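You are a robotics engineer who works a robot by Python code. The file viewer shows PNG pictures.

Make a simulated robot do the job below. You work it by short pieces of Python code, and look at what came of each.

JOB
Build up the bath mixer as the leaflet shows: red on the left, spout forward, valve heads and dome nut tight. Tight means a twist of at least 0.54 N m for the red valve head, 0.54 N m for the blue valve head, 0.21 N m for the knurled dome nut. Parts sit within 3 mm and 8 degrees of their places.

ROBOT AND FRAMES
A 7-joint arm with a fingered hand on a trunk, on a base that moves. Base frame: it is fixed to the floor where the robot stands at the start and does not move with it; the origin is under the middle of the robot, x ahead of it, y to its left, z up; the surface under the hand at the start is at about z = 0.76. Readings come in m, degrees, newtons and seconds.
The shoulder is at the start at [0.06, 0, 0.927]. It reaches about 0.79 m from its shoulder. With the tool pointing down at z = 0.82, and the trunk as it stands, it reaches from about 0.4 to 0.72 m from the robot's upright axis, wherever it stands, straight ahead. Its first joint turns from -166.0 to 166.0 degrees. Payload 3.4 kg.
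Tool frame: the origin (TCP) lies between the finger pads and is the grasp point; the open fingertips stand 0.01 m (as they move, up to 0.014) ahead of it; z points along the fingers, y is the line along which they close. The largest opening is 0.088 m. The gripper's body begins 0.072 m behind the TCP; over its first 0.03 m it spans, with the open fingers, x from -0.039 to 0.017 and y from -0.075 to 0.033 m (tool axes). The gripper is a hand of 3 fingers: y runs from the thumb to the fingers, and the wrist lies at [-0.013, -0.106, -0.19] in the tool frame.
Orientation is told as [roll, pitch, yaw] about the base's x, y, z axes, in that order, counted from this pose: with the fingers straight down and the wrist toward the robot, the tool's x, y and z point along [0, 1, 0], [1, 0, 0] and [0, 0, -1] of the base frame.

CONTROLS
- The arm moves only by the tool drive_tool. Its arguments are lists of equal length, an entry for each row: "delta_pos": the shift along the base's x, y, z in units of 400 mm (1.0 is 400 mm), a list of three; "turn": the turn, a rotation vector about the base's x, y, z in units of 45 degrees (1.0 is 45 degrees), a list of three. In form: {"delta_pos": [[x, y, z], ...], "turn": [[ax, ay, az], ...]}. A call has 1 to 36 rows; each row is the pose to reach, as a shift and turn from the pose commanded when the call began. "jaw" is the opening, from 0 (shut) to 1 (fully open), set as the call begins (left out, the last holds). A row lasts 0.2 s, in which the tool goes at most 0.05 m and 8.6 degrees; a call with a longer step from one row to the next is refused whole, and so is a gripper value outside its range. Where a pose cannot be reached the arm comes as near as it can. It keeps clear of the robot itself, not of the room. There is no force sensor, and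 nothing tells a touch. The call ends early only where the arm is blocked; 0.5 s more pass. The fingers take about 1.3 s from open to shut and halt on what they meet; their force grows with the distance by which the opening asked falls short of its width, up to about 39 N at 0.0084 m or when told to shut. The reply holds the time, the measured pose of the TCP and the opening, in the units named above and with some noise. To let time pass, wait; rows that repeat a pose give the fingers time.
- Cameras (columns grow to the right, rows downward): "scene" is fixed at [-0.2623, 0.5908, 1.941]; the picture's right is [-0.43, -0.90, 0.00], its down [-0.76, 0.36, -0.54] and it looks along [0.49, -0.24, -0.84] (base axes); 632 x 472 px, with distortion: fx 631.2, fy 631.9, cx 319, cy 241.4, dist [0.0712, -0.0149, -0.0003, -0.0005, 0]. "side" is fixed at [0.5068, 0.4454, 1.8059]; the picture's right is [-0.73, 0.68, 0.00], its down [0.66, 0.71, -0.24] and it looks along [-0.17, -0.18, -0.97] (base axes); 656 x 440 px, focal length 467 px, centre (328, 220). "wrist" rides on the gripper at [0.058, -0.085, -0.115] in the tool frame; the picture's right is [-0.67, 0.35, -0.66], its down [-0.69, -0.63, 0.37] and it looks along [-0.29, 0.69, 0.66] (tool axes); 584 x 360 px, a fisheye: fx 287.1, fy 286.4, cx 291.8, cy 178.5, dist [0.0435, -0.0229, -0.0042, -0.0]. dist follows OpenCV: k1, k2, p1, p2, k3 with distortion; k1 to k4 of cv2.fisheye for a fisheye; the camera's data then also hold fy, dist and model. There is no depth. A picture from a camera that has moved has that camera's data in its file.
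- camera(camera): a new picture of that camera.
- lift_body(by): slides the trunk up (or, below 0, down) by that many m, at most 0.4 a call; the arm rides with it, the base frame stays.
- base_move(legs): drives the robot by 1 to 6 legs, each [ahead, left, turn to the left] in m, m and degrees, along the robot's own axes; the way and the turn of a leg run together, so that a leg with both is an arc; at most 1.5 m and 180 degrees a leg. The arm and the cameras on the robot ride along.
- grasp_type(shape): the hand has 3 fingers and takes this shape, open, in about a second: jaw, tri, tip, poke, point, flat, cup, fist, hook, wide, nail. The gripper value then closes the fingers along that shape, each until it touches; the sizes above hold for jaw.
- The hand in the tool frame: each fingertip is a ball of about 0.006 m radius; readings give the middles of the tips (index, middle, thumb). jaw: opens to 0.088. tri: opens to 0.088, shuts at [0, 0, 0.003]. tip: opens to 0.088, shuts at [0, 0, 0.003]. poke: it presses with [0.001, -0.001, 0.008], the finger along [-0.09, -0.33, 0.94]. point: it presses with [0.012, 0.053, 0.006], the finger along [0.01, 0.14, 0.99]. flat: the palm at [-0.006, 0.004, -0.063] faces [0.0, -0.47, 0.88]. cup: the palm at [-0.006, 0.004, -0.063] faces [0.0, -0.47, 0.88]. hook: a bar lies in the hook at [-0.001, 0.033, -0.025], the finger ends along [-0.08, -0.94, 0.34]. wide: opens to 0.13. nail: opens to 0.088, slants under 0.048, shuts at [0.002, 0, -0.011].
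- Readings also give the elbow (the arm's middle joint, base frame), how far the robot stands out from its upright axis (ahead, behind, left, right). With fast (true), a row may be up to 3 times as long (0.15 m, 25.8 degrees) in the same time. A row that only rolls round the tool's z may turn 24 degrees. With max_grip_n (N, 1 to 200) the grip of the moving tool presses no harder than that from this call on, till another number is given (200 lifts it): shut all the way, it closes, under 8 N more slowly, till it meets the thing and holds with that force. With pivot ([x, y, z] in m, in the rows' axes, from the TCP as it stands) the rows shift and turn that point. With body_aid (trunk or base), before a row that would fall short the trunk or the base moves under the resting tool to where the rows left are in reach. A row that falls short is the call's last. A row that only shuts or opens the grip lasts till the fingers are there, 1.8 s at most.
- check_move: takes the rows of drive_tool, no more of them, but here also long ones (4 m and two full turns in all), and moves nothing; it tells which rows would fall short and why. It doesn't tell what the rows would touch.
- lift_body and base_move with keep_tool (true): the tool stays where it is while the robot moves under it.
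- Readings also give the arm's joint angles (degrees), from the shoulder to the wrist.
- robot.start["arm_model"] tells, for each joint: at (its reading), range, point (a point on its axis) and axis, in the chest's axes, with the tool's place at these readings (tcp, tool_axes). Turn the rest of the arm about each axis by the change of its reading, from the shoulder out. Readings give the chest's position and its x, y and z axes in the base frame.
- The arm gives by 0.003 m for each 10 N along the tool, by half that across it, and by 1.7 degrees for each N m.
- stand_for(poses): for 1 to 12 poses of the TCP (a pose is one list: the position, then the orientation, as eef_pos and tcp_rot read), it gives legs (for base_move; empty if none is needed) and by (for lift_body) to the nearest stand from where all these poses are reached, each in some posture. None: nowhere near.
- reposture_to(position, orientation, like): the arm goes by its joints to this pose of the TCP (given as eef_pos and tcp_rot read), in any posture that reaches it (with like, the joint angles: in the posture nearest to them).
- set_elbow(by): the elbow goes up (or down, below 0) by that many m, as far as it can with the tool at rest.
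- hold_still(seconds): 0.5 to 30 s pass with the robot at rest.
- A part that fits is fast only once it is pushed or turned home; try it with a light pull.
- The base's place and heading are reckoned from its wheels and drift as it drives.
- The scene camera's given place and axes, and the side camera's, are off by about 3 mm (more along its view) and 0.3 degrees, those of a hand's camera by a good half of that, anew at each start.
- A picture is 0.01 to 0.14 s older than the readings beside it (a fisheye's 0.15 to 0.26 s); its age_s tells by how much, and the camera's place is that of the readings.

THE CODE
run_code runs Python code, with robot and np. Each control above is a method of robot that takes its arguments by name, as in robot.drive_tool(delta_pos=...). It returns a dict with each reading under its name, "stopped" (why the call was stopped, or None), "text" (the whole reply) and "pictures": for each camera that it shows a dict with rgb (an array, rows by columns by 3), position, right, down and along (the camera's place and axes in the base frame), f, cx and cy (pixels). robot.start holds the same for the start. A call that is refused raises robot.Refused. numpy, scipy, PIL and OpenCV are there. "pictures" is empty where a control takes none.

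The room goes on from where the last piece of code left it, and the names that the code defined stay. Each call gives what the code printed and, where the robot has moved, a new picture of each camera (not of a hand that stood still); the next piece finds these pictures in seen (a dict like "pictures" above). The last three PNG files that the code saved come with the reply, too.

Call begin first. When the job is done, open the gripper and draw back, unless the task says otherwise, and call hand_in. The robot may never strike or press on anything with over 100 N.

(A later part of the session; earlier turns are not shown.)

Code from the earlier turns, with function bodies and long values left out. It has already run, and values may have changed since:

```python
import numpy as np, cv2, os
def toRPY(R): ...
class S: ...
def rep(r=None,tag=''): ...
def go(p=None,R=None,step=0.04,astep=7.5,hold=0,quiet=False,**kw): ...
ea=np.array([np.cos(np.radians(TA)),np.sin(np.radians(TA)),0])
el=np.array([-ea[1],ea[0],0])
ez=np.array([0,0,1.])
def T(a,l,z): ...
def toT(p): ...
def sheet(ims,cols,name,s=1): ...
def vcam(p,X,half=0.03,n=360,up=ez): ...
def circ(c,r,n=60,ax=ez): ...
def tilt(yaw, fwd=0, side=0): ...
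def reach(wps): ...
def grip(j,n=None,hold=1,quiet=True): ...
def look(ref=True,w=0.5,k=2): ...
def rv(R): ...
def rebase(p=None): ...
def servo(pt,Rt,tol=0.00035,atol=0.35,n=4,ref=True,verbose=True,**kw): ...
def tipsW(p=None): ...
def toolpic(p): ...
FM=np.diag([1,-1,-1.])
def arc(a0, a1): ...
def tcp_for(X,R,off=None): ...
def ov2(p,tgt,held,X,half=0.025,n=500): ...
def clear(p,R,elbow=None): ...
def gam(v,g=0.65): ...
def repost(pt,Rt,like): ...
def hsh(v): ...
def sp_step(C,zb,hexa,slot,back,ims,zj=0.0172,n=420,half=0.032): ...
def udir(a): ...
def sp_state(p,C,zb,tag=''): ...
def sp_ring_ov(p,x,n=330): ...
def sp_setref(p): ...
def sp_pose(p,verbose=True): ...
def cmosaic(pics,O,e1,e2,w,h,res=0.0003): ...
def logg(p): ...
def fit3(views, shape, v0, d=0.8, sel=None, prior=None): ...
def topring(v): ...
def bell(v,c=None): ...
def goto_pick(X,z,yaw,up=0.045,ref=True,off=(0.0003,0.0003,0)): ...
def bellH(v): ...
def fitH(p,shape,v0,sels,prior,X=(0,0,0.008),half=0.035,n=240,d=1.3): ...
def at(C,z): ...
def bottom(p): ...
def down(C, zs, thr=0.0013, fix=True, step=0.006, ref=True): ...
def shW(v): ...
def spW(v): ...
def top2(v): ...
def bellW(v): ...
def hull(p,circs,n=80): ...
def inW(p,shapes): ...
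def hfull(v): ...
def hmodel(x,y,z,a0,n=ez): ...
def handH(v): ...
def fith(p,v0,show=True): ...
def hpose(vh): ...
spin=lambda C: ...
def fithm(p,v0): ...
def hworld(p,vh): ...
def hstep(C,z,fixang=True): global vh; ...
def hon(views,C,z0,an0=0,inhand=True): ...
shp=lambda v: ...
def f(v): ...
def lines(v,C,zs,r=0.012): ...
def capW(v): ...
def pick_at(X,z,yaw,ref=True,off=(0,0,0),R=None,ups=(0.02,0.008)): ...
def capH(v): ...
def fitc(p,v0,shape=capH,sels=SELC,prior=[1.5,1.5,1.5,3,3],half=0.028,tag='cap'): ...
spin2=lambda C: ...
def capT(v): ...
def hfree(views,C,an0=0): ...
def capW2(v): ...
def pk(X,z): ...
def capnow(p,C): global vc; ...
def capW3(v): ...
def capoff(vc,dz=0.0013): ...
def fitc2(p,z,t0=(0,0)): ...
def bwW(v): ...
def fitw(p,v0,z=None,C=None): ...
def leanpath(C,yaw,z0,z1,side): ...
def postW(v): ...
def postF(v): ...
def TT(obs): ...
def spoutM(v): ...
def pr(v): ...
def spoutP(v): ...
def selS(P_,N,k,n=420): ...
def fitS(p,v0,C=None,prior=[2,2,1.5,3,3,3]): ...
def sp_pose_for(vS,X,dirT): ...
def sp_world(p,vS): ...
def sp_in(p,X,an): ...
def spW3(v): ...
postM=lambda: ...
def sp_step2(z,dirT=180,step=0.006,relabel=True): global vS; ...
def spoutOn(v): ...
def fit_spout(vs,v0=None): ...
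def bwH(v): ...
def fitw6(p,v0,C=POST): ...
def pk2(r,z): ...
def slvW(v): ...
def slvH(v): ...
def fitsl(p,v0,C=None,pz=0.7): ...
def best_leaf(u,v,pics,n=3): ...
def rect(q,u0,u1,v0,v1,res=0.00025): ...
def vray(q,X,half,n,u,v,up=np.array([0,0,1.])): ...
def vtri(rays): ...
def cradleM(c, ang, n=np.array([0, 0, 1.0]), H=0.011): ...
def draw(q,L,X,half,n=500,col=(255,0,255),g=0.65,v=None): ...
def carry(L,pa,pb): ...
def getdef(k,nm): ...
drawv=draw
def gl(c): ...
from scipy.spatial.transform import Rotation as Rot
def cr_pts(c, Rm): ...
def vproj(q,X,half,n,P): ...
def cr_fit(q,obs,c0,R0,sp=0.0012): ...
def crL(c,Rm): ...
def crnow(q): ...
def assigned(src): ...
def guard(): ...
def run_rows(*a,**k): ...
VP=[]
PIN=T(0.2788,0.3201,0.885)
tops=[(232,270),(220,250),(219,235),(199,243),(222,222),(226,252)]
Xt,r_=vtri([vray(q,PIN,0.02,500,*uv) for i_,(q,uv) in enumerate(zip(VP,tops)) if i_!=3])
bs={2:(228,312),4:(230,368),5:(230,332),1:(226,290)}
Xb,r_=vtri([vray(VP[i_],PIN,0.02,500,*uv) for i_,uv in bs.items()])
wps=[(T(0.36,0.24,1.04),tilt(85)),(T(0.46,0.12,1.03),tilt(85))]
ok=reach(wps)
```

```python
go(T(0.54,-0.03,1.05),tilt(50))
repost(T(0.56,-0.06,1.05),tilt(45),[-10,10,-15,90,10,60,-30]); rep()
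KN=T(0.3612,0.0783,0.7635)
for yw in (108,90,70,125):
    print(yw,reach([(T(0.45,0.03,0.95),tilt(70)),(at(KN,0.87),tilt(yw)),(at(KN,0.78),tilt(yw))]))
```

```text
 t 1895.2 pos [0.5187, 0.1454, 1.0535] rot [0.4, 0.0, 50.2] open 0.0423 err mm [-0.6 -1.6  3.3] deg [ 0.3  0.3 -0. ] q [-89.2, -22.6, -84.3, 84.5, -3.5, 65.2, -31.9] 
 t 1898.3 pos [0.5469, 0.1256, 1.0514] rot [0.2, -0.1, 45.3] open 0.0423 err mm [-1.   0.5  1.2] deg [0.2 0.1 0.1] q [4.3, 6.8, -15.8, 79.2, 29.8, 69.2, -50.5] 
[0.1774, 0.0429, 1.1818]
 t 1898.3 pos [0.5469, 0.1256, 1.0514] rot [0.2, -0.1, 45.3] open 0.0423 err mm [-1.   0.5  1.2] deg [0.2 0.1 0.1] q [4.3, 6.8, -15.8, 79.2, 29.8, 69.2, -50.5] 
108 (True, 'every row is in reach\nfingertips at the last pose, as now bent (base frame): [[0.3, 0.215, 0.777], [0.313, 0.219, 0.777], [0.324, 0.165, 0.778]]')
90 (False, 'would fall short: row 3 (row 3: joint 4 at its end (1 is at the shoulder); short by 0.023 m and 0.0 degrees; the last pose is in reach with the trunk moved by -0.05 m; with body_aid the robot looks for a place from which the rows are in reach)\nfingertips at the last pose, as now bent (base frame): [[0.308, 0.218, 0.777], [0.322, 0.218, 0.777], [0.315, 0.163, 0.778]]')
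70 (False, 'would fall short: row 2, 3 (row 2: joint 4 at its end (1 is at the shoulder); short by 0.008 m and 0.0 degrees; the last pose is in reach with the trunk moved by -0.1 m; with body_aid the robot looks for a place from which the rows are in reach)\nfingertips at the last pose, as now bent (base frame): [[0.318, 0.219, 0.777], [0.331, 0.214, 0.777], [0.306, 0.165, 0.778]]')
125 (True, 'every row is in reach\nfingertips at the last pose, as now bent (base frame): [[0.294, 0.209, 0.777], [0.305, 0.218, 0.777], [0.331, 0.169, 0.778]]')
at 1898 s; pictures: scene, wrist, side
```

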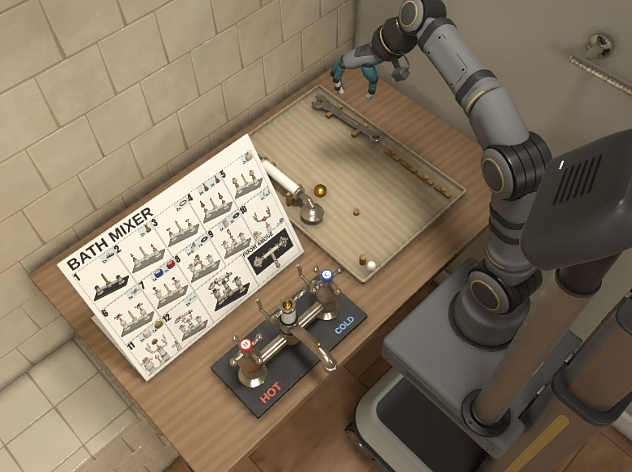

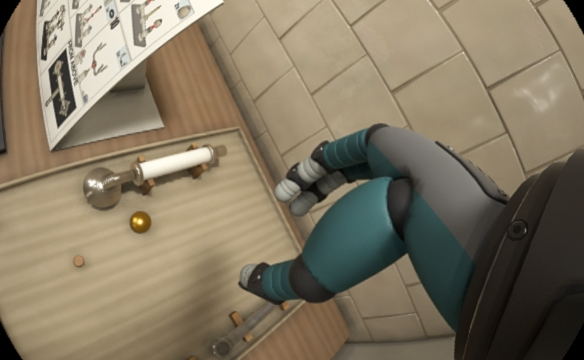

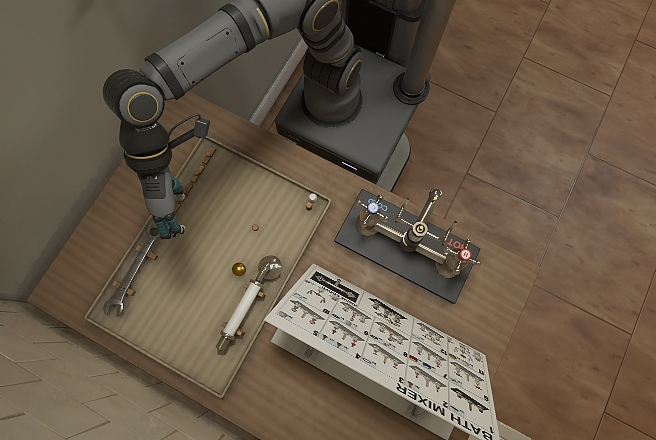

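```python
grip(0.36)
wps=[(T(0.47,0.03,0.93),tilt(75)),(T(0.43,0.07,0.87),tilt(110)),(T(0.385,0.085,0.86),tilt(135)),(at(KN,0.84),tilt(112)),(at(KN,0.81),tilt(112))]
ok=reach(wps); print(ok,[clear(*w_) for w_ in wps[1:3]])
VK=[]
if ok[0]:
    for w_ in wps:
        go(*w_); VK.append(look(False))
    sheet([gam(vcam(q,T(0.368,0.079,0.775),0.035,500)) for q in VK],3,'a.png')
```

```text
(True, 'every row is in reach\nfingertips at the last pose, as now bent (base frame): [[0.3, 0.209, 0.806], [0.314, 0.214, 0.807], [0.323, 0.172, 0.807]]') [{'cam': np.float64(0.245), 'wrist': np.float64(0.211), 'body': np.float64(0.147), 'fore': np.float64(0.221), 'tips': np.float64(0.108)}, {'cam': np.float64(0.244), 'wrist': np.float64(0.188), 'body': np.float64(0.15), 'fore': np.float64(0.198), 'tips': np.float64(0.154)}]
 t 1901.5 pos [0.4324, 0.1792, 0.9314] rot [-0.2, 0.2, 75.2] open 0.0303 err mm [-1.2 -1.8  1.2] deg [-0.2 -0.1 -0. ] q [-0.2, -6.8, -11.4, 115.9, 37.7, 60.9, -83.8] 
 t 1903.5 pos [0.3833, 0.2054, 0.8699] rot [0.0, 0.1, 110.3] open 0.0303 err mm [ 0.5 -0.5 -0.3] deg [-0.1 -0.   0.1] q [-3.5, 2.0, -9.8, 118.5, 39.6, 70.6, -115.3] 
 t 1905.4 pos [0.3368, 0.2051, 0.8613] rot [0.0, -0.1, 135.3] open 0.0303 err mm [ 1.5 -0.4  1.1] deg [0.1 0.1 0.1] q [-5.9, 2.3, -6.7, 120.1, 33.4, 78.9, -130.2] 
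 t 1907.1 pos [0.3154, 0.1916, 0.8394] rot [-0.2, 0.2, 112.2] open 0.0303 err mm [ 0.4  0.2 -0.8] deg [-0.1 -0.3 -0. ] q [-3.3, -8.7, -8.7, 136.0, 39.5, 65.0, -119.8] 
 t 1908.2 pos [0.3147, 0.1923, 0.8077] rot [-0.1, 0.0, 112.3] open 0.0303 err mm [-0.3  0.9 -2.5] deg [ 0.  -0.1  0.1] q [-3.7, -4.1, -9.0, 138.4, 42.5, 60.1, -125.4]
at 1909 s; pictures: scene, wrist, side, a.png
```

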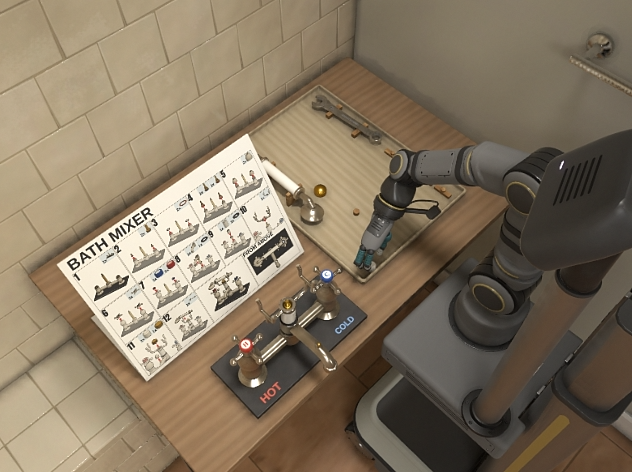

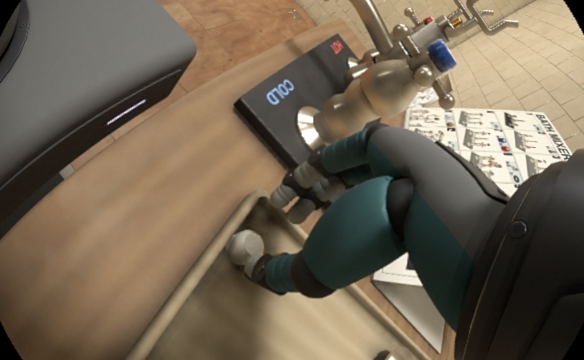

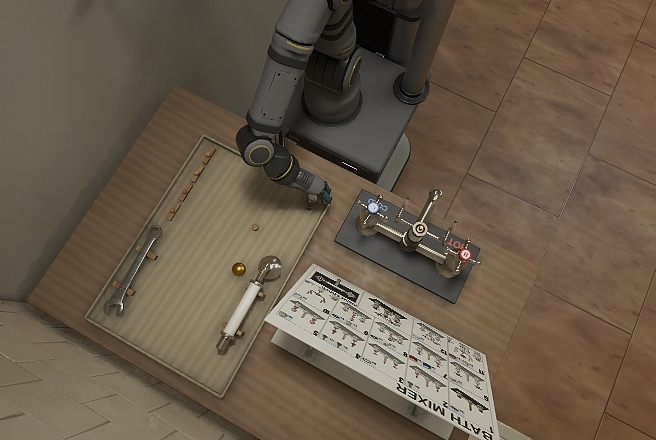

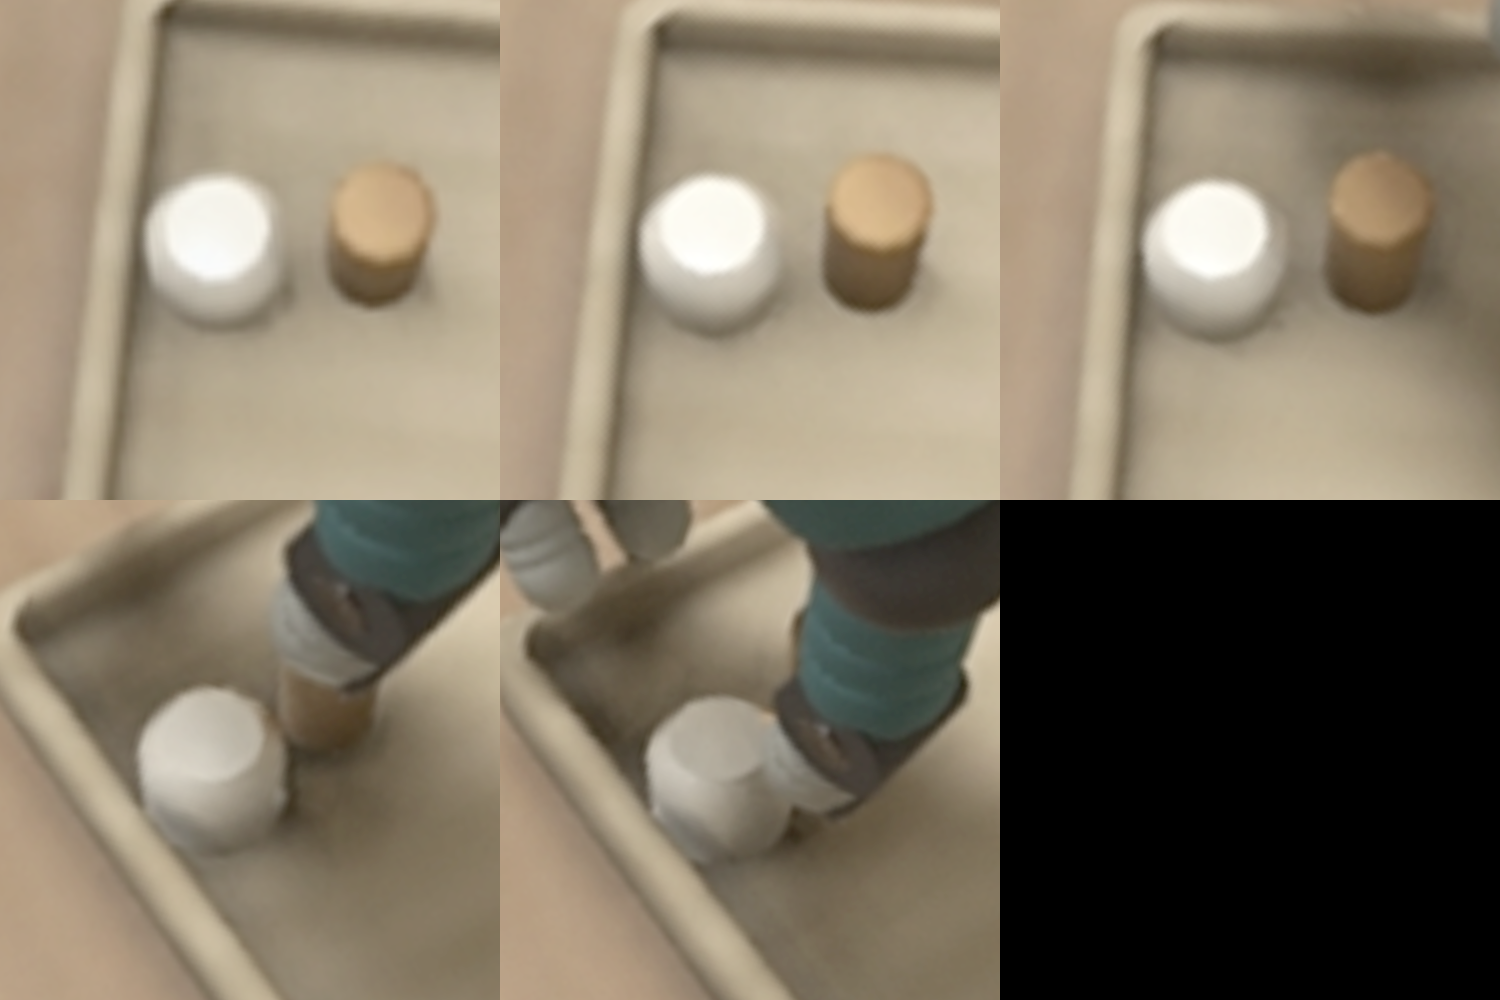

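```python
Xk=T(0.368,0.079,0.775)
tp_=[(216,226),(211,223),(215,229),(211,235),(219,239)]
Kt,r_=vtri([vray(q,Xk,0.035,500,*uv) for q,uv in zip(VK,tp_)]); print('knob top',toT(Kt),r_)
pg_=[(383,212),(380,201),(382,200)]
Pt,r_=vtri([vray(q,Xk,0.035,500,*uv) for q,uv in zip(VK,pg_)]); print('peg top',toT(Pt),r_)
cn=[(163,12),(160,27),(153,38),(18,120),(27,137)]
Ct,r_=vtri([vray(q,Xk,0.035,500,*uv) for q,uv in zip(VK,cn)]); print('corner',toT(Ct),r_)
def knobL(c,n=np.array([0,0,1.]),h=0.0195):
    return [circ(c,0.0098,ax=n),circ(c+n*(h-0.005),0.0098,ax=n),circ(c+n*h,0.007,ax=n)]
LK=knobL(at(Kt,0.7645),h=Kt[2]-0.7645)+[circ(Pt,0.007),circ(at(Pt,0.7645),0.007),np.linspace(T(0.348,0.03,0.776),T(0.348,0.117,0.776),40)]
sheet([drawv(q,LK,Xk,0.03,500) for q in VK],3,'a.png')
```

```text
knob top [0.363  0.08   0.7808] [np.float64(0.24), np.float64(0.45), np.float64(0.74), np.float64(1.02), np.float64(0.54)]
peg top [0.3856 0.0832 0.784 ] [np.float64(0.16), np.float64(0.36), np.float64(0.24)]
corner [0.352  0.1139 0.7764] [np.float64(0.41), np.float64(0.19), np.float64(1.01), np.float64(1.54), np.float64(0.06)]
at 1909 s; pictures: a.png
```

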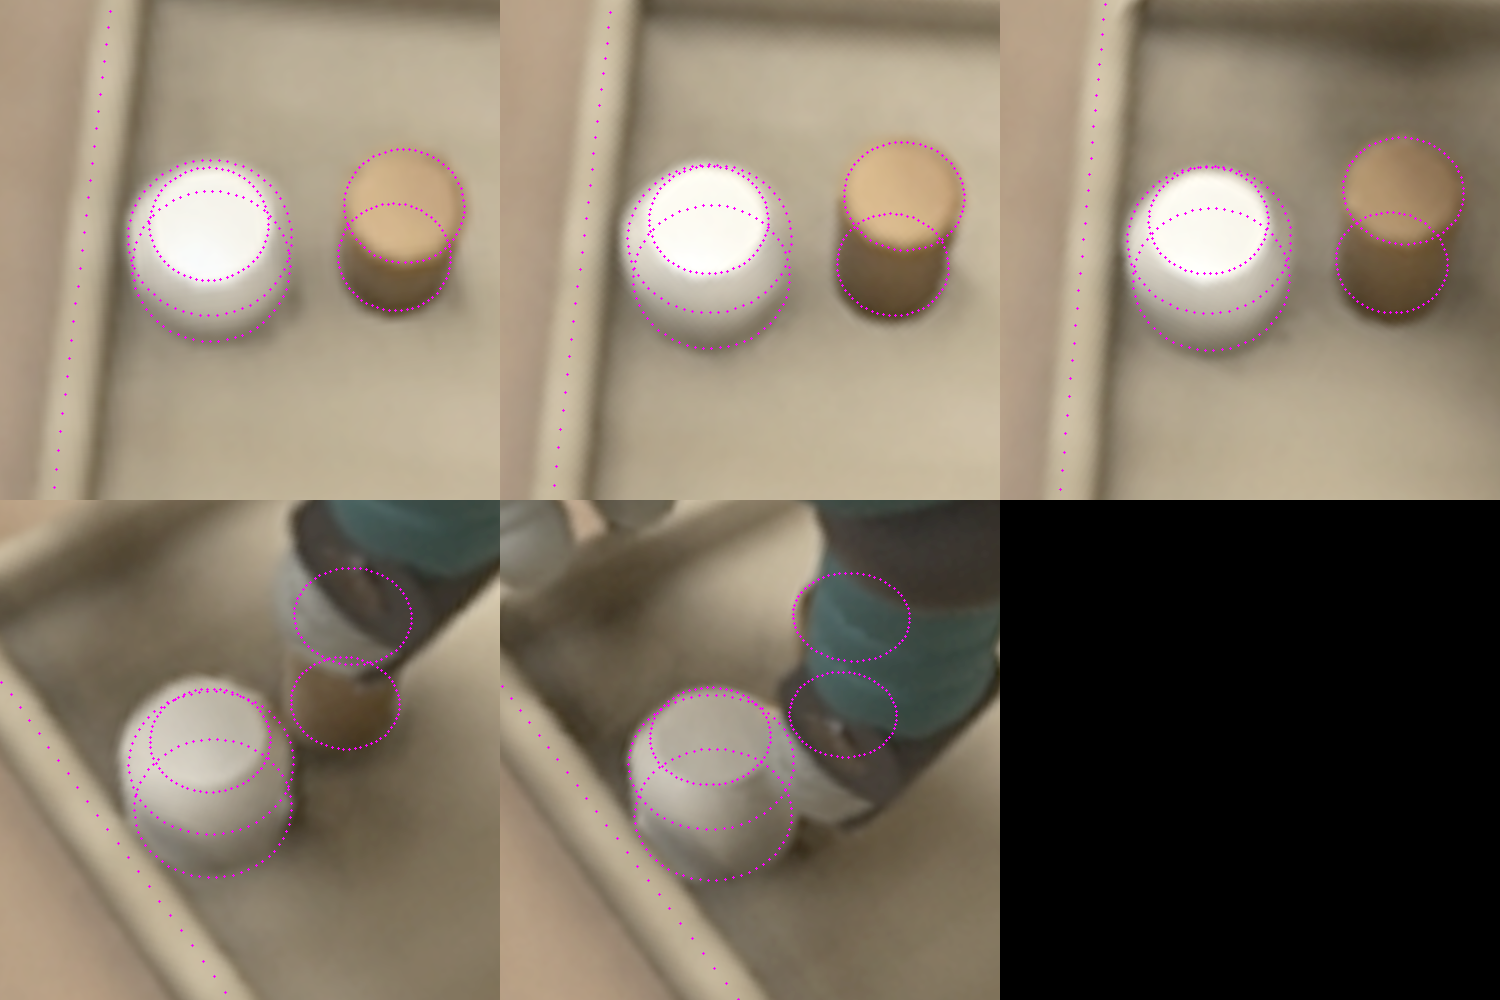

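```python
KN=T(0.3628,0.080,0.764); G_=KN+0.0015*ea
for yw in (104,106):
    print(yw,reach([(at(G_,0.80),tilt(yw)),(at(G_,0.776),tilt(yw))]))
grip(0.33)
ok=reach([(at(G_,0.80),tilt(105)),(at(G_,0.775),tilt(105))])
if ok[0]:
    p=servo(at(G_,0.797),tilt(105),ref=False,n=3); rep()
    print([toT(np.array(t)) for t in tipsW()])
    LK=knobL(KN,h=0.017)+[circ(Pt,0.007),np.linspace(T(0.3515,0.03,0.776),T(0.3515,0.114,0.776),40)]
    sheet([drawv(p,LK,Xk,0.04,700)],1,'a.png')
```

```text
104 (True, 'every row is in reach\nfingertips at the last pose, as now bent (base frame): [[0.305, 0.214, 0.772], [0.32, 0.216, 0.773], [0.323, 0.172, 0.773]]')
106 (True, 'every row is in reach\nfingertips at the last pose, as now bent (base frame): [[0.305, 0.213, 0.772], [0.319, 0.216, 0.773], [0.324, 0.172, 0.773]]')
 servo [ 0.43 -0.51  1.27] [ 0.02  0.06 -0.03] None
 servo [-1.2  -0.09 -0.51] [-0.01  0.11 -0.08] None
 servo [ 0.03 -0.31 -0.07] [0.05 0.05 0.03] None
 t 1912.9 pos [0.3178, 0.1942, 0.7958] rot [-0.1, 0.1, 105.4] open 0.0288 err mm [ 0.4  0.1 -1.4] deg [-0.1 -0.1  0.2] q [-3.4, -4.2, -9.1, 141.1, 46.3, 54.9, -123.6] 
[array([0.3591, 0.1014, 0.7929]), array([0.3733, 0.1002, 0.7941]), array([0.3629, 0.0594, 0.7942])]
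at 1913 s; pictures: scene, wrist, side, a.png
```

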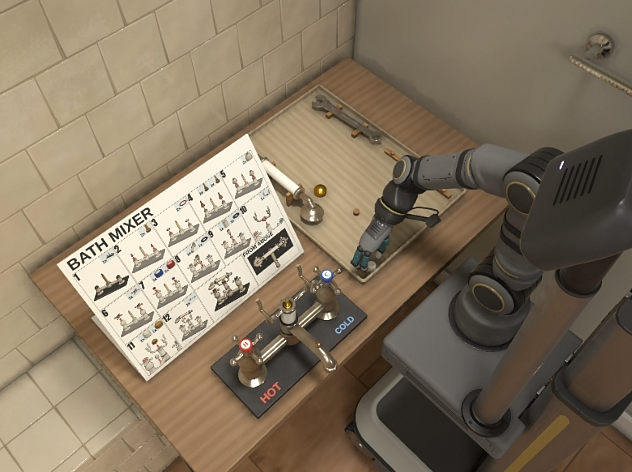

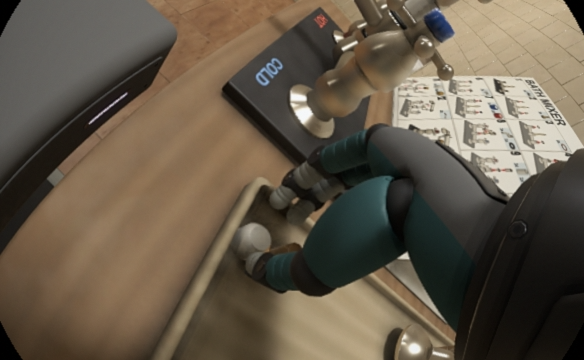

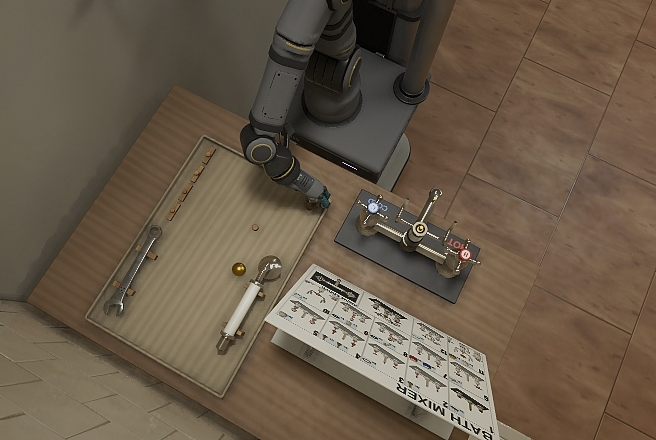

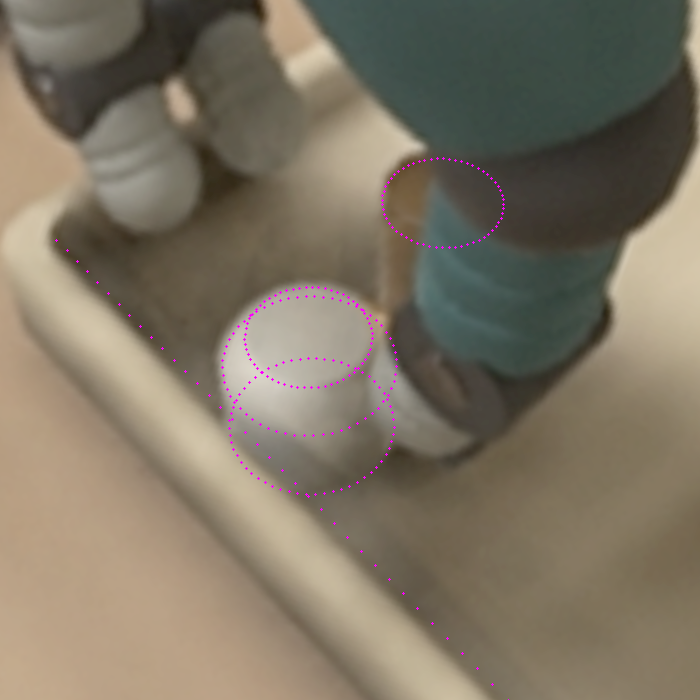

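```python
def lower_to(X,zs,thr=0.0018,ref=False):
    out_=[]
    for z_ in zs:
        q_=S.pic; tp_=q_['tool'][0]
        go(S.p+(at(X,z_)-tp_)*np.array([0.7,0.7,1]),S.R,step=0.006,quiet=True); q_=look(ref); out_.append(q_)
        e_=q_['tool'][0]-at(X,z_); print('z',z_,'err',(e_*1000).round(1),'vs cmd',((q_['tool'][0]-S.p)*1000).round(1),rv(q_['tool'][1]@S.R.T).round(2))
        if e_[2]>thr: print('contact?'); break
    return out_
out=lower_to(G_,[0.787,0.781,0.7762])
print([toT(np.array(t)) for t in tipsW()])
sheet([drawv(q,LK,Xk,0.035,500) for q in out],3,'a.png')
```

```text
z 0.787 err [-0.3 -0.5  0.2] vs cmd [-0.3 -0.3  0.2] [-0.08 -0.1   0.02]
z 0.781 err [ 0.4 -1.2 -0.4] vs cmd [ 0.1 -1.3 -0.2] [ 0.02 -0.09  0.08]
z 0.7762 err [ 0.5 -0.   1.4] vs cmd [ 0.5 -1.   1.2] [-0.02 -0.15  0.02]
[array([0.3595, 0.1009, 0.7734]), array([0.3739, 0.0993, 0.7754]), array([0.3633, 0.0589, 0.7747])]
at 1916 s; pictures: scene, wrist, side, a.png
```

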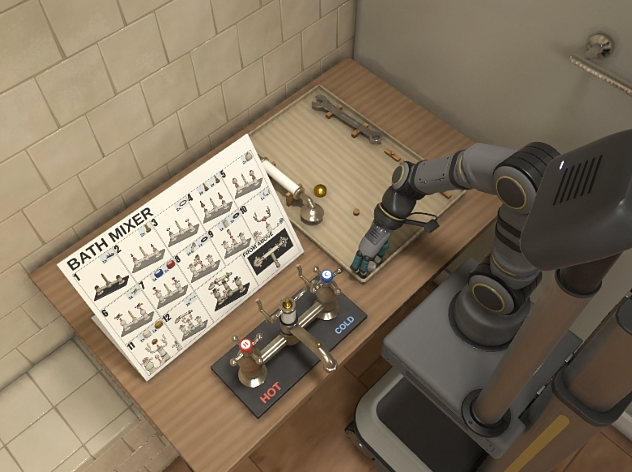

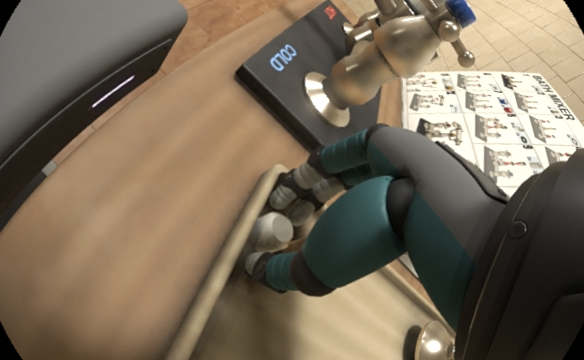

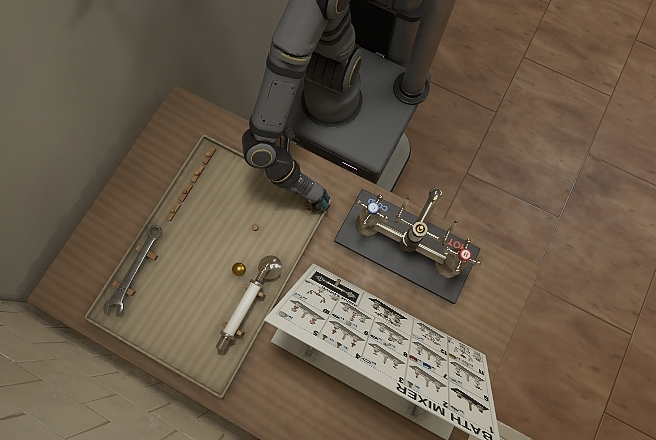

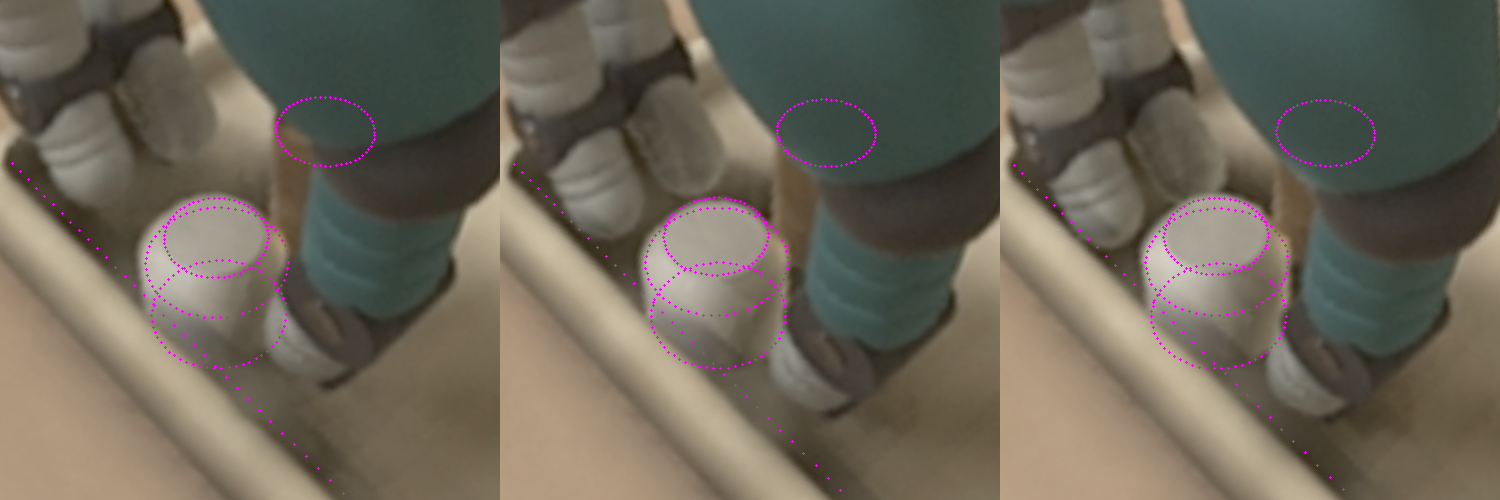

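```python
go(S.p+np.array([0,0,-0.0015]),S.R,quiet=True); p=look(False); print(toT(p['tool'][0]),((p['tool'][0]-S.p)*1000).round(1))
grip(0.24,n=14,hold=1); grip(0.13,n=14,hold=3)
pg=look(False); print(toT(pg['tool'][0]),S.last['opening'],S.last['fingertips'])
go(S.p+np.array([0,0,0.008])+0.0005*ea,S.R,step=0.004,quiet=True); p1=look(False); print(S.last['opening'],S.last['fingertips'])
sheet([drawv(q,LK,Xk,0.03,500) for q in (p,pg,p1)],3,'a.png')
```

```text
[0.3638 0.0792 0.7755] [-0.3 -1.9  0.6]
[0.364  0.0809 0.7749] 0.0157 [[0.0064, 0.014, 0.0025], [-0.0078, 0.0129, 0.0026], [0.0007, -0.0121, 0.0027]]
0.0157 [[0.0064, 0.014, 0.0025], [-0.0078, 0.0129, 0.0026], [0.0007, -0.0121, 0.0027]]
at 1922 s; pictures: scene, wrist, side, a.png
```

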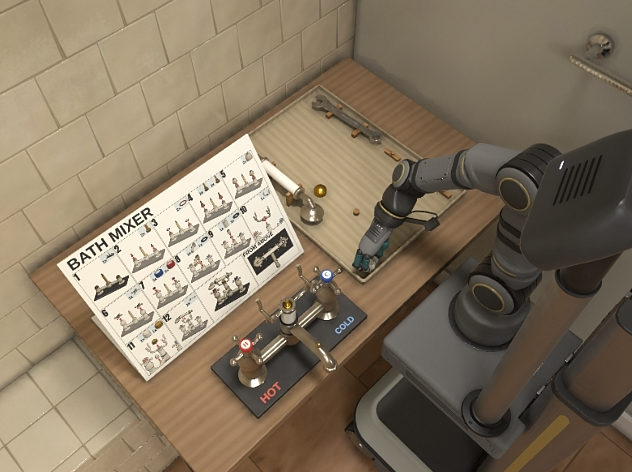

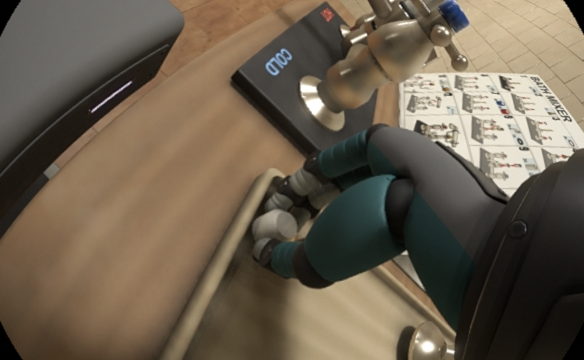

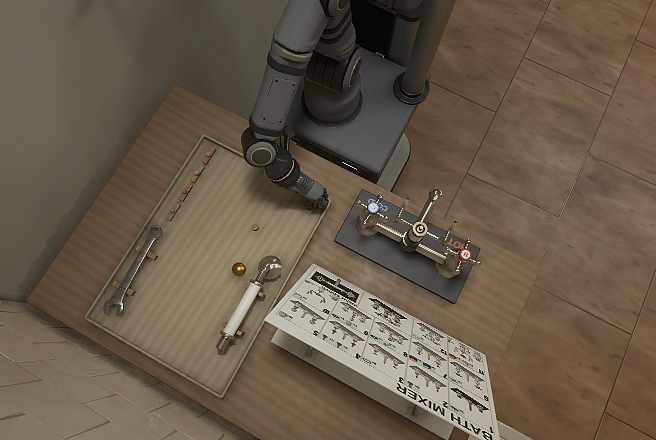

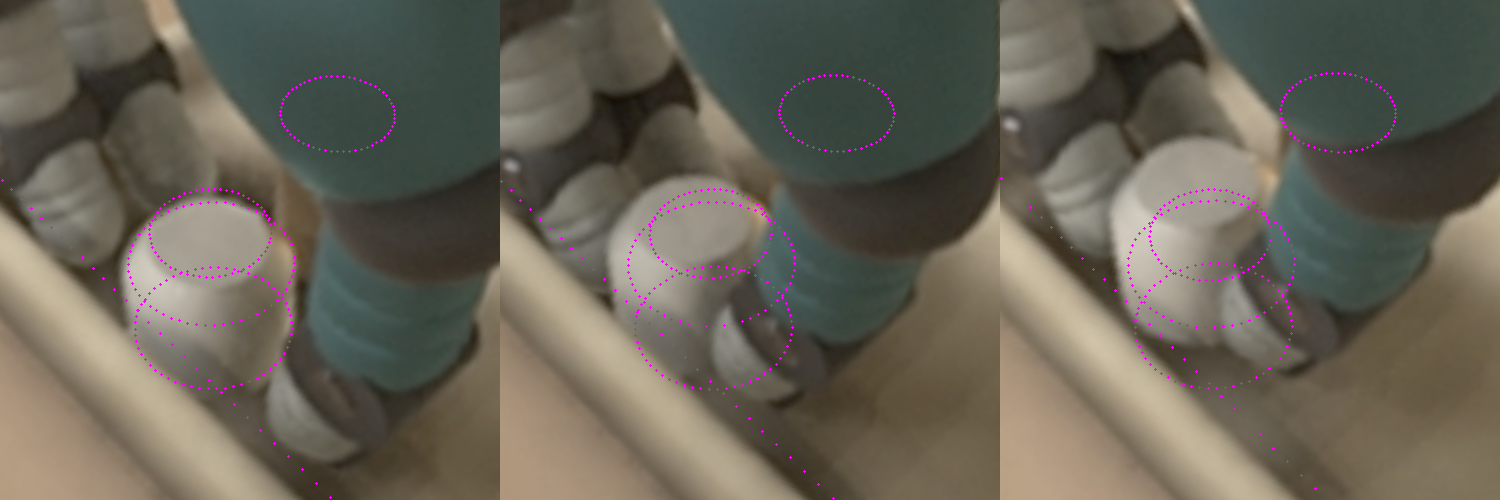

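```python
go(S.p+np.array([0,0,0.03]),S.R,step=0.015,quiet=True); p2=look(False); print(S.last['opening'],S.last['fingertips'])
PINt=Xt.copy()
wps=[(T(0.38,0.085,0.90),tilt(108)),(T(0.36,0.13,0.965),tilt(105)),(T(0.285,0.24,0.965),tilt(100)),(at(PINt,0.955),tilt(95)),(at(PINt,0.92),tilt(95))]
ok=reach(wps); print(ok)
if ok[0]:
    for w_ in wps: go(*w_)
    p=look(); print(p['nlm'],S.last['opening'],S.last['fingertips'])
    sheet([gam(vcam(q,q['tool'][0]+[0,0,-0.004],0.025,600)) for q in (p2,p)],2,'a.png')
```

```text
0.0157 [[0.0064, 0.014, 0.0025], [-0.0078, 0.0129, 0.0026], [0.0007, -0.0121, 0.0027]]
(True, 'every row is in reach\nfingertips at the last pose, as now bent (base frame): [[0.147, 0.406, 0.918], [0.161, 0.407, 0.918], [0.156, 0.381, 0.919]]')
 t 1924.3 pos [0.3334, 0.2042, 0.9003] rot [-0.1, 0.1, 108.3] open 0.0147 err mm [2.8 0.3 0.1] deg [-0.1 -0.1  0.1] q [-3.8, -12.1, -7.5, 126.9, 37.6, 71.6, -107.4] 
 t 1925.4 pos [0.2959, 0.2394, 0.9654] rot [0.0, 0.1, 104.9] open 0.0147 err mm [-1.2 -0.6  0.2] deg [-0.1 -0.  -0.3] q [-6.5, -21.7, -0.9, 123.1, 37.5, 75.3, -89.3] 
 t 1927.1 pos [0.189, 0.3214, 0.9654] rot [-0.1, 0.0, 100.1] open 0.0153 err mm [-1.4  1.7  0.2] deg [ 0.  -0.1 -0.1] q [-20.0, -31.6, 13.9, 129.4, 39.8, 60.1, -61.7] 
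 t 1928.3 pos [0.1554, 0.3942, 0.9549] rot [0.4, 0.0, 95.2] open 0.0153 err mm [-0.7  0.6 -0.3] deg [-0.   0.4 -0. ] q [-18.9, -21.9, 29.8, 122.2, 36.8, 47.9, -44.4] 
 t 1929.9 pos [0.1557, 0.3962, 0.9224] rot [0.3, -0.2, 95.3] open 0.0156 err mm [-0.4  2.6  2.2] deg [0.2 0.3 0.1] q [-20.3, -19.8, 30.1, 126.9, 38.9, 41.5, -47.6] 
15 0.0156 [[0.0069, 0.0138, 0.003], [-0.0069, 0.0134, 0.003], [0.0009, -0.0119, 0.002]]
at 1930 s; pictures: scene, wrist, side, a.png
```

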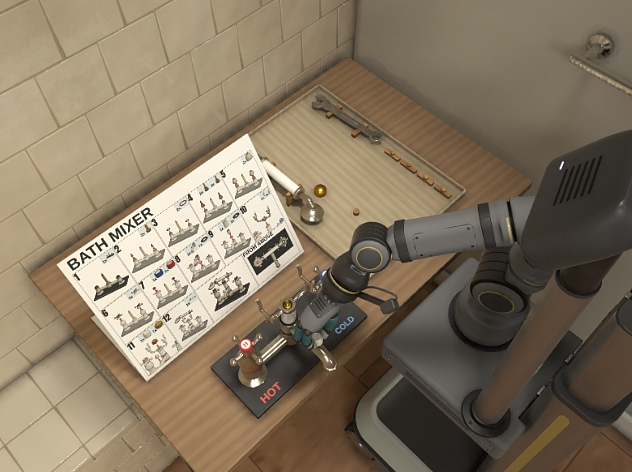

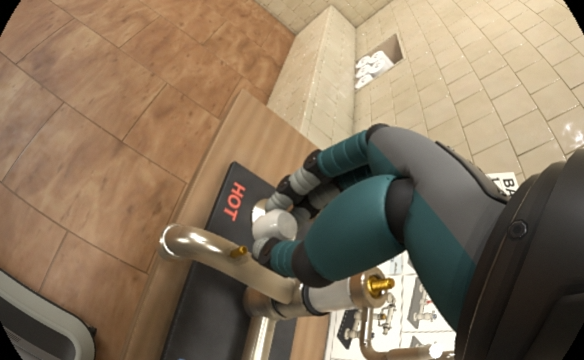

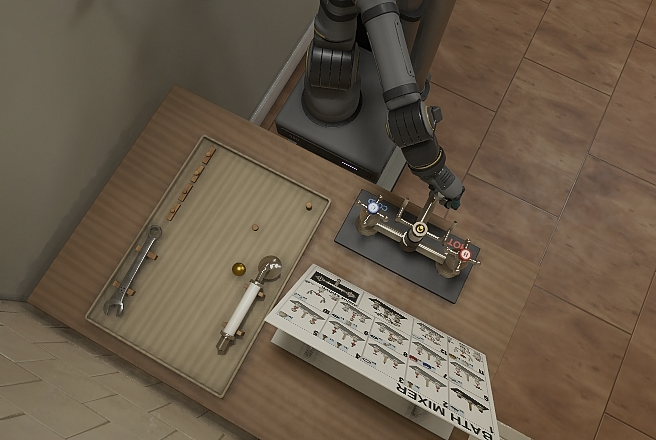

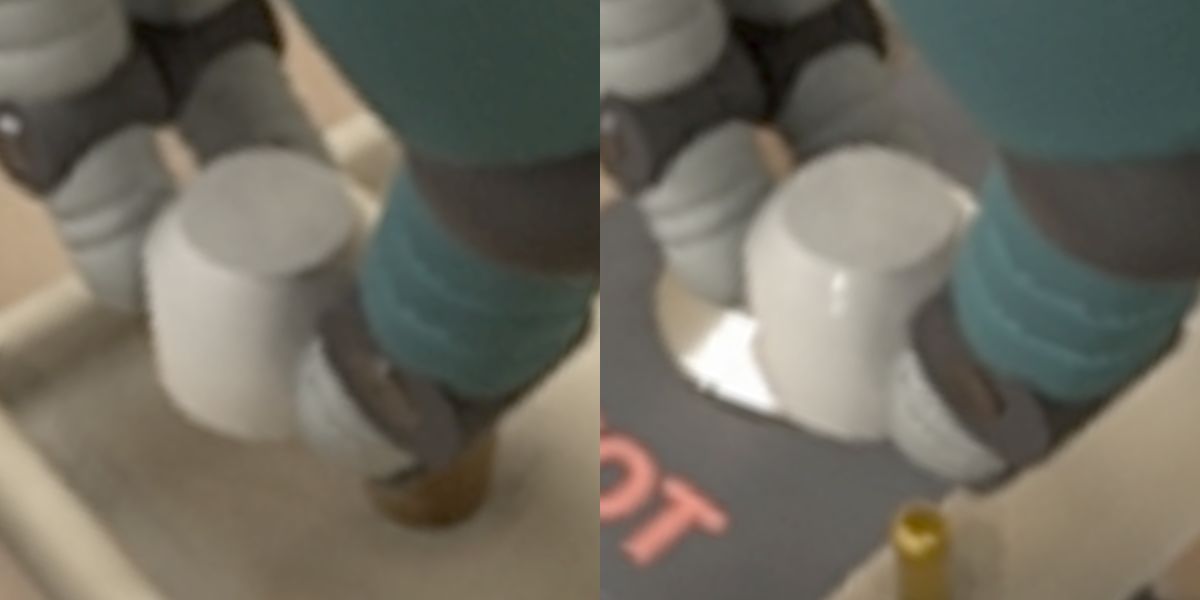

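```python
def knH(v):
    n_=np.array([v[3],v[4],0.02]); n_/=np.linalg.norm(n_); o=np.array(v[:3])
    return [[(o,0.0095,n_),(o+0.0125*n_,0.0102,n_),(o+0.017*n_,0.0073,n_)],[(o+0.017*n_,0.0073,n_)]]
def fitkn(q,z=-0.0109,v0=(0.0003,-0.0018)):
    vv_=vcam(toolpic(q),np.array([0,0,-0.003]),0.025,240)
    sel=lambda P_,N,k:arc(*[(85,290),(0,359)][k])(P_,N,k)
    v_,s_=fit3([vv_],lambda u:knH([u[0],u[1],z,u[2],u[3]]),[v0[0],v0[1],0,0],d=1.3,sel=sel,prior=[3,3,2,2])
    v_=np.array([v_[0],v_[1],z,v_[2],v_[3]]); print('knob',(v_[:3]*1000).round(2),np.degrees(v_[3:]/0.02).round(1),round(float(s_),3)); return v_
vk2=fitkn(p2); vk=fitkn(p)
pinM=lambda X_:[[(X_-np.array([-0.0008*ea[0],-0.0008*ea[1],0.014]),0.0027),(X_,0.0027)]]
sheet([ov2(p2,[],knH(vk2),p2['tool'][0]+[0,0,-0.004],0.025,600),ov2(p,pinM(PINt),knH(vk),p['tool'][0]+[0,0,-0.018],0.03,600)],2,'a.png')
print(p['dx'],p['rms'])
```

```text
knob [  2.4   -1.47 -10.9 ] [-2.3 -2.4] 0.492
knob [  2.37  -1.62 -10.9 ] [-3.4 -2.6] 0.505
[-0.0002  0.0003 -0.0008  0.0003  0.0011  0.    ] 0.02486325739650397
at 1930 s; pictures: a.png
```

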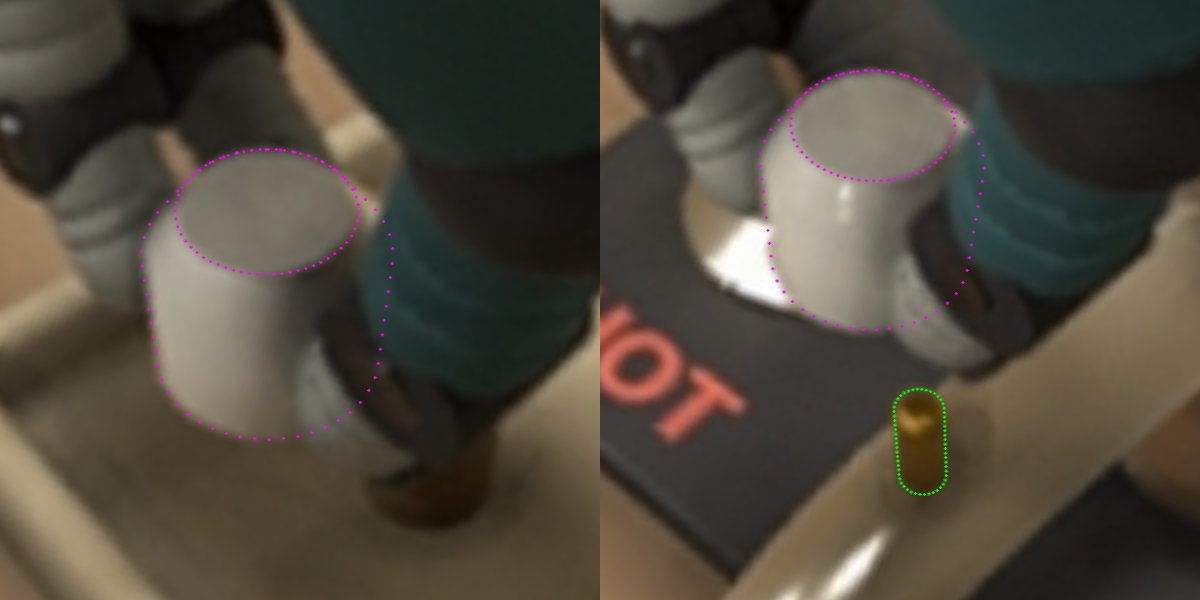

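```python
S.off=np.array([0.0022,-0.0016,-0.0109])
nk=np.array([np.radians(-2.2),np.radians(-1.8),1.0]); nk/=np.linalg.norm(nk)
npin=ez*np.cos(np.radians(3.4))-ea*np.sin(np.radians(3.4))
def align(Rt_,nh,nw):
    a_=Rt_@FM@nh; ax=np.cross(a_,nw); s_=np.linalg.norm(ax)
    return Rot.from_rotvec(ax/s_*np.arcsin(s_)).as_matrix()@Rt_
Rk=align(tilt(70),nk,npin); print(toRPY(Rk))
ok=reach([(tcp_for(PINt+npin*0.02,Rk),Rk),(tcp_for(PINt-npin*0.02,Rk),Rk)]); print(ok)
p=servo(tcp_for(PINt+npin*0.018,Rk),Rk,n=3); rep()
vk=fitkn(p)
axis=[[(PINt,0.0003),(PINt+npin*0.035,0.0003)]]
sheet([ov2(p,pinM(PINt)+axis,knH(vk),PINt+npin*0.012,0.03,800)],1,'a.png')
```

```text
[-4.8593 -3.9196 70.1681]
(True, 'every row is in reach\nfingertips at the last pose, as now bent (base frame): [[0.155, 0.406, 0.877], [0.168, 0.401, 0.878], [0.152, 0.38, 0.877]]')
 servo [ 0.49 -0.64 -1.11] [-0.22 -0.06 -0.09] 42
 servo [ 0.22  0.74 -0.87] [-0.2  -0.12 -0.17] 42
 servo [ 0.23 -0.24  0.94] [ 0.29 -0.2   0.39] 46
 t 1934.7 pos [0.1555, 0.3908, 0.9164] rot [-4.8, -3.5, 70.0] open 0.0151 err mm [-0.   0.2 -0.3] deg [-0.4  0.2 -0.4] q [-17.6, -29.6, 42.5, 132.5, 15.7, 30.8, 0.0] 
knob [  2.46  -1.59 -10.9 ] [-6.  -4.2] 0.447
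at 1935 s; pictures: scene, wrist, side, a.png
```

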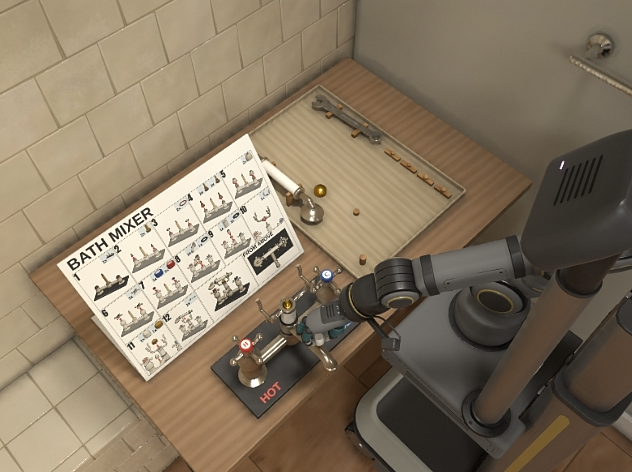

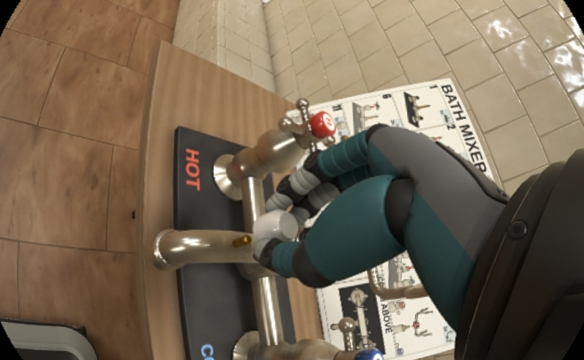

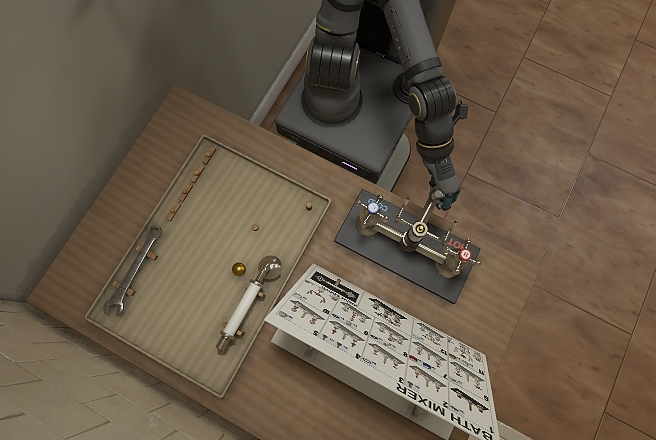

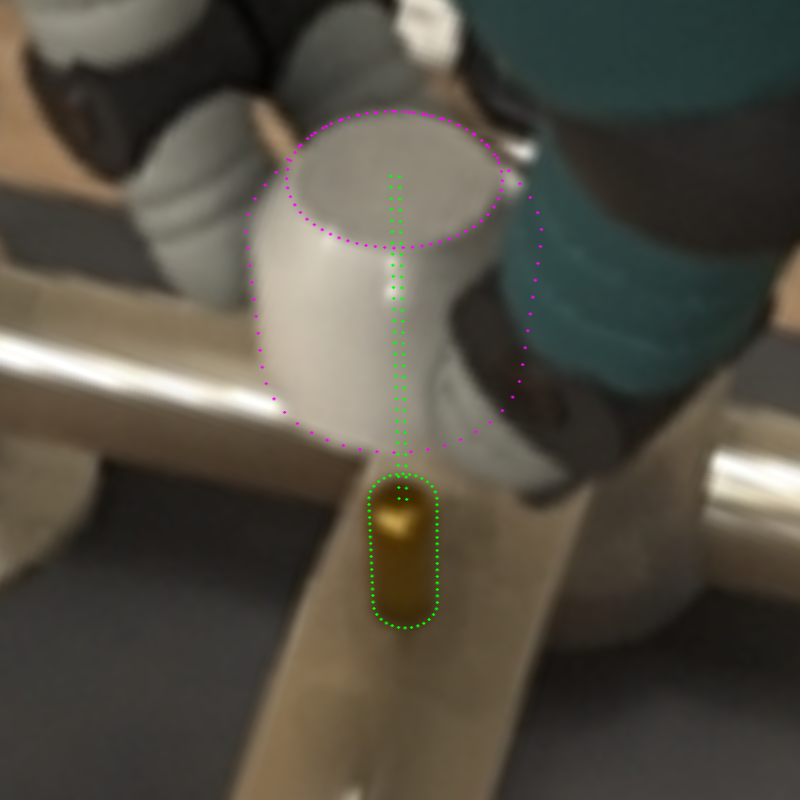

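```python
S.off=np.array([0.0025,-0.0015,-0.0109])
nk=np.array([np.radians(-4.5),np.radians(-3.3),1.0]); nk/=np.linalg.norm(nk)
Rk=align(tilt(70),nk,npin); print(toRPY(Rk))
p=servo(tcp_for(PINt+npin*0.008,Rk),Rk,n=3); vk=fitkn(p)
def along(C,n_,ds,thr=0.0012,fix=True):
    out_=[]
    for d_ in ds:
        g_=tcp_for(C+n_*d_,S.R)
        go(g_,step=0.004,quiet=True); q_=look(); out_.append(q_); e_=q_['tool'][0]-S.p; b_=bottom(q_)-C
        print('d %.1f'%(d_*1000),'e',(np.array([e_@ea,e_@el,e_[2]])*1000).round(2),'rot',rv(q_['tool'][1]@S.R.T).round(2),'bottom',(np.array([b_@ea,b_@el,b_[2]])*1000).round(1),'open',S.last['opening'],q_['nlm'])
        if e_[2]>thr: print('contact'); break
        if fix and e_[2]<0.0007: S.p=S.p+np.array([e_[0],e_[1],0])*0.7
    return out_
out=along(PINt,npin,[0.004,0.0015,-0.001,-0.003])
vks=[fitkn(q) for q in out]
sheet([ov2(q,pinM(PINt)+axis,knH(v_),PINt+npin*0.002,0.025,500) for q,v_ in zip([p]+out,[vk]+vks)],3,'a.png')
```

```text
[-7.16   -5.4021 70.3241]
 servo [ 0.37 -0.26  1.46] [ 0.34 -0.17  0.37] 41
 servo [-0.4  -0.04 -0.11] [-0.09  0.12 -0.11] 42
 servo [-0.43  0.02 -0.14] [-0.09  0.11 -0.12] 41
knob [  2.47  -1.21 -10.9 ] [-5.4 -4.6] 0.439
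d 4.0 e [-0.04 -0.11 -0.38] rot [ 0.08 -0.12  0.11] bottom [-0.3 -0.1  3.6] open 0.0164 42
d 1.5 e [-0.53  0.09 -0.53] rot [ 0.07 -0.1   0.13] bottom [-0.6  0.1  1. ] open 0.0165 43
d -1.0 e [-0.94  0.03 -0.33] rot [ 0.06 -0.06  0.15] bottom [-0.9  0.  -1.3] open 0.0165 43
d -3.0 e [-0.21  0.65 -0.62] rot [ 0.07 -0.11  0.1 ] bottom [-0.   0.7 -3.6] open 0.0165 43
knob [  2.44  -1.27 -10.9 ] [-5.  -4.4] 0.457
knob [  2.14  -1.61 -10.9 ] [-2.5 -3.8] 0.461
knob [  2.15  -1.45 -10.9 ] [-2.5 -4.3] 0.461
knob [  2.37  -1.59 -10.9 ] [-3.8 -3.9] 0.447
at 1943 s; pictures: scene, wrist, side, a.png
```

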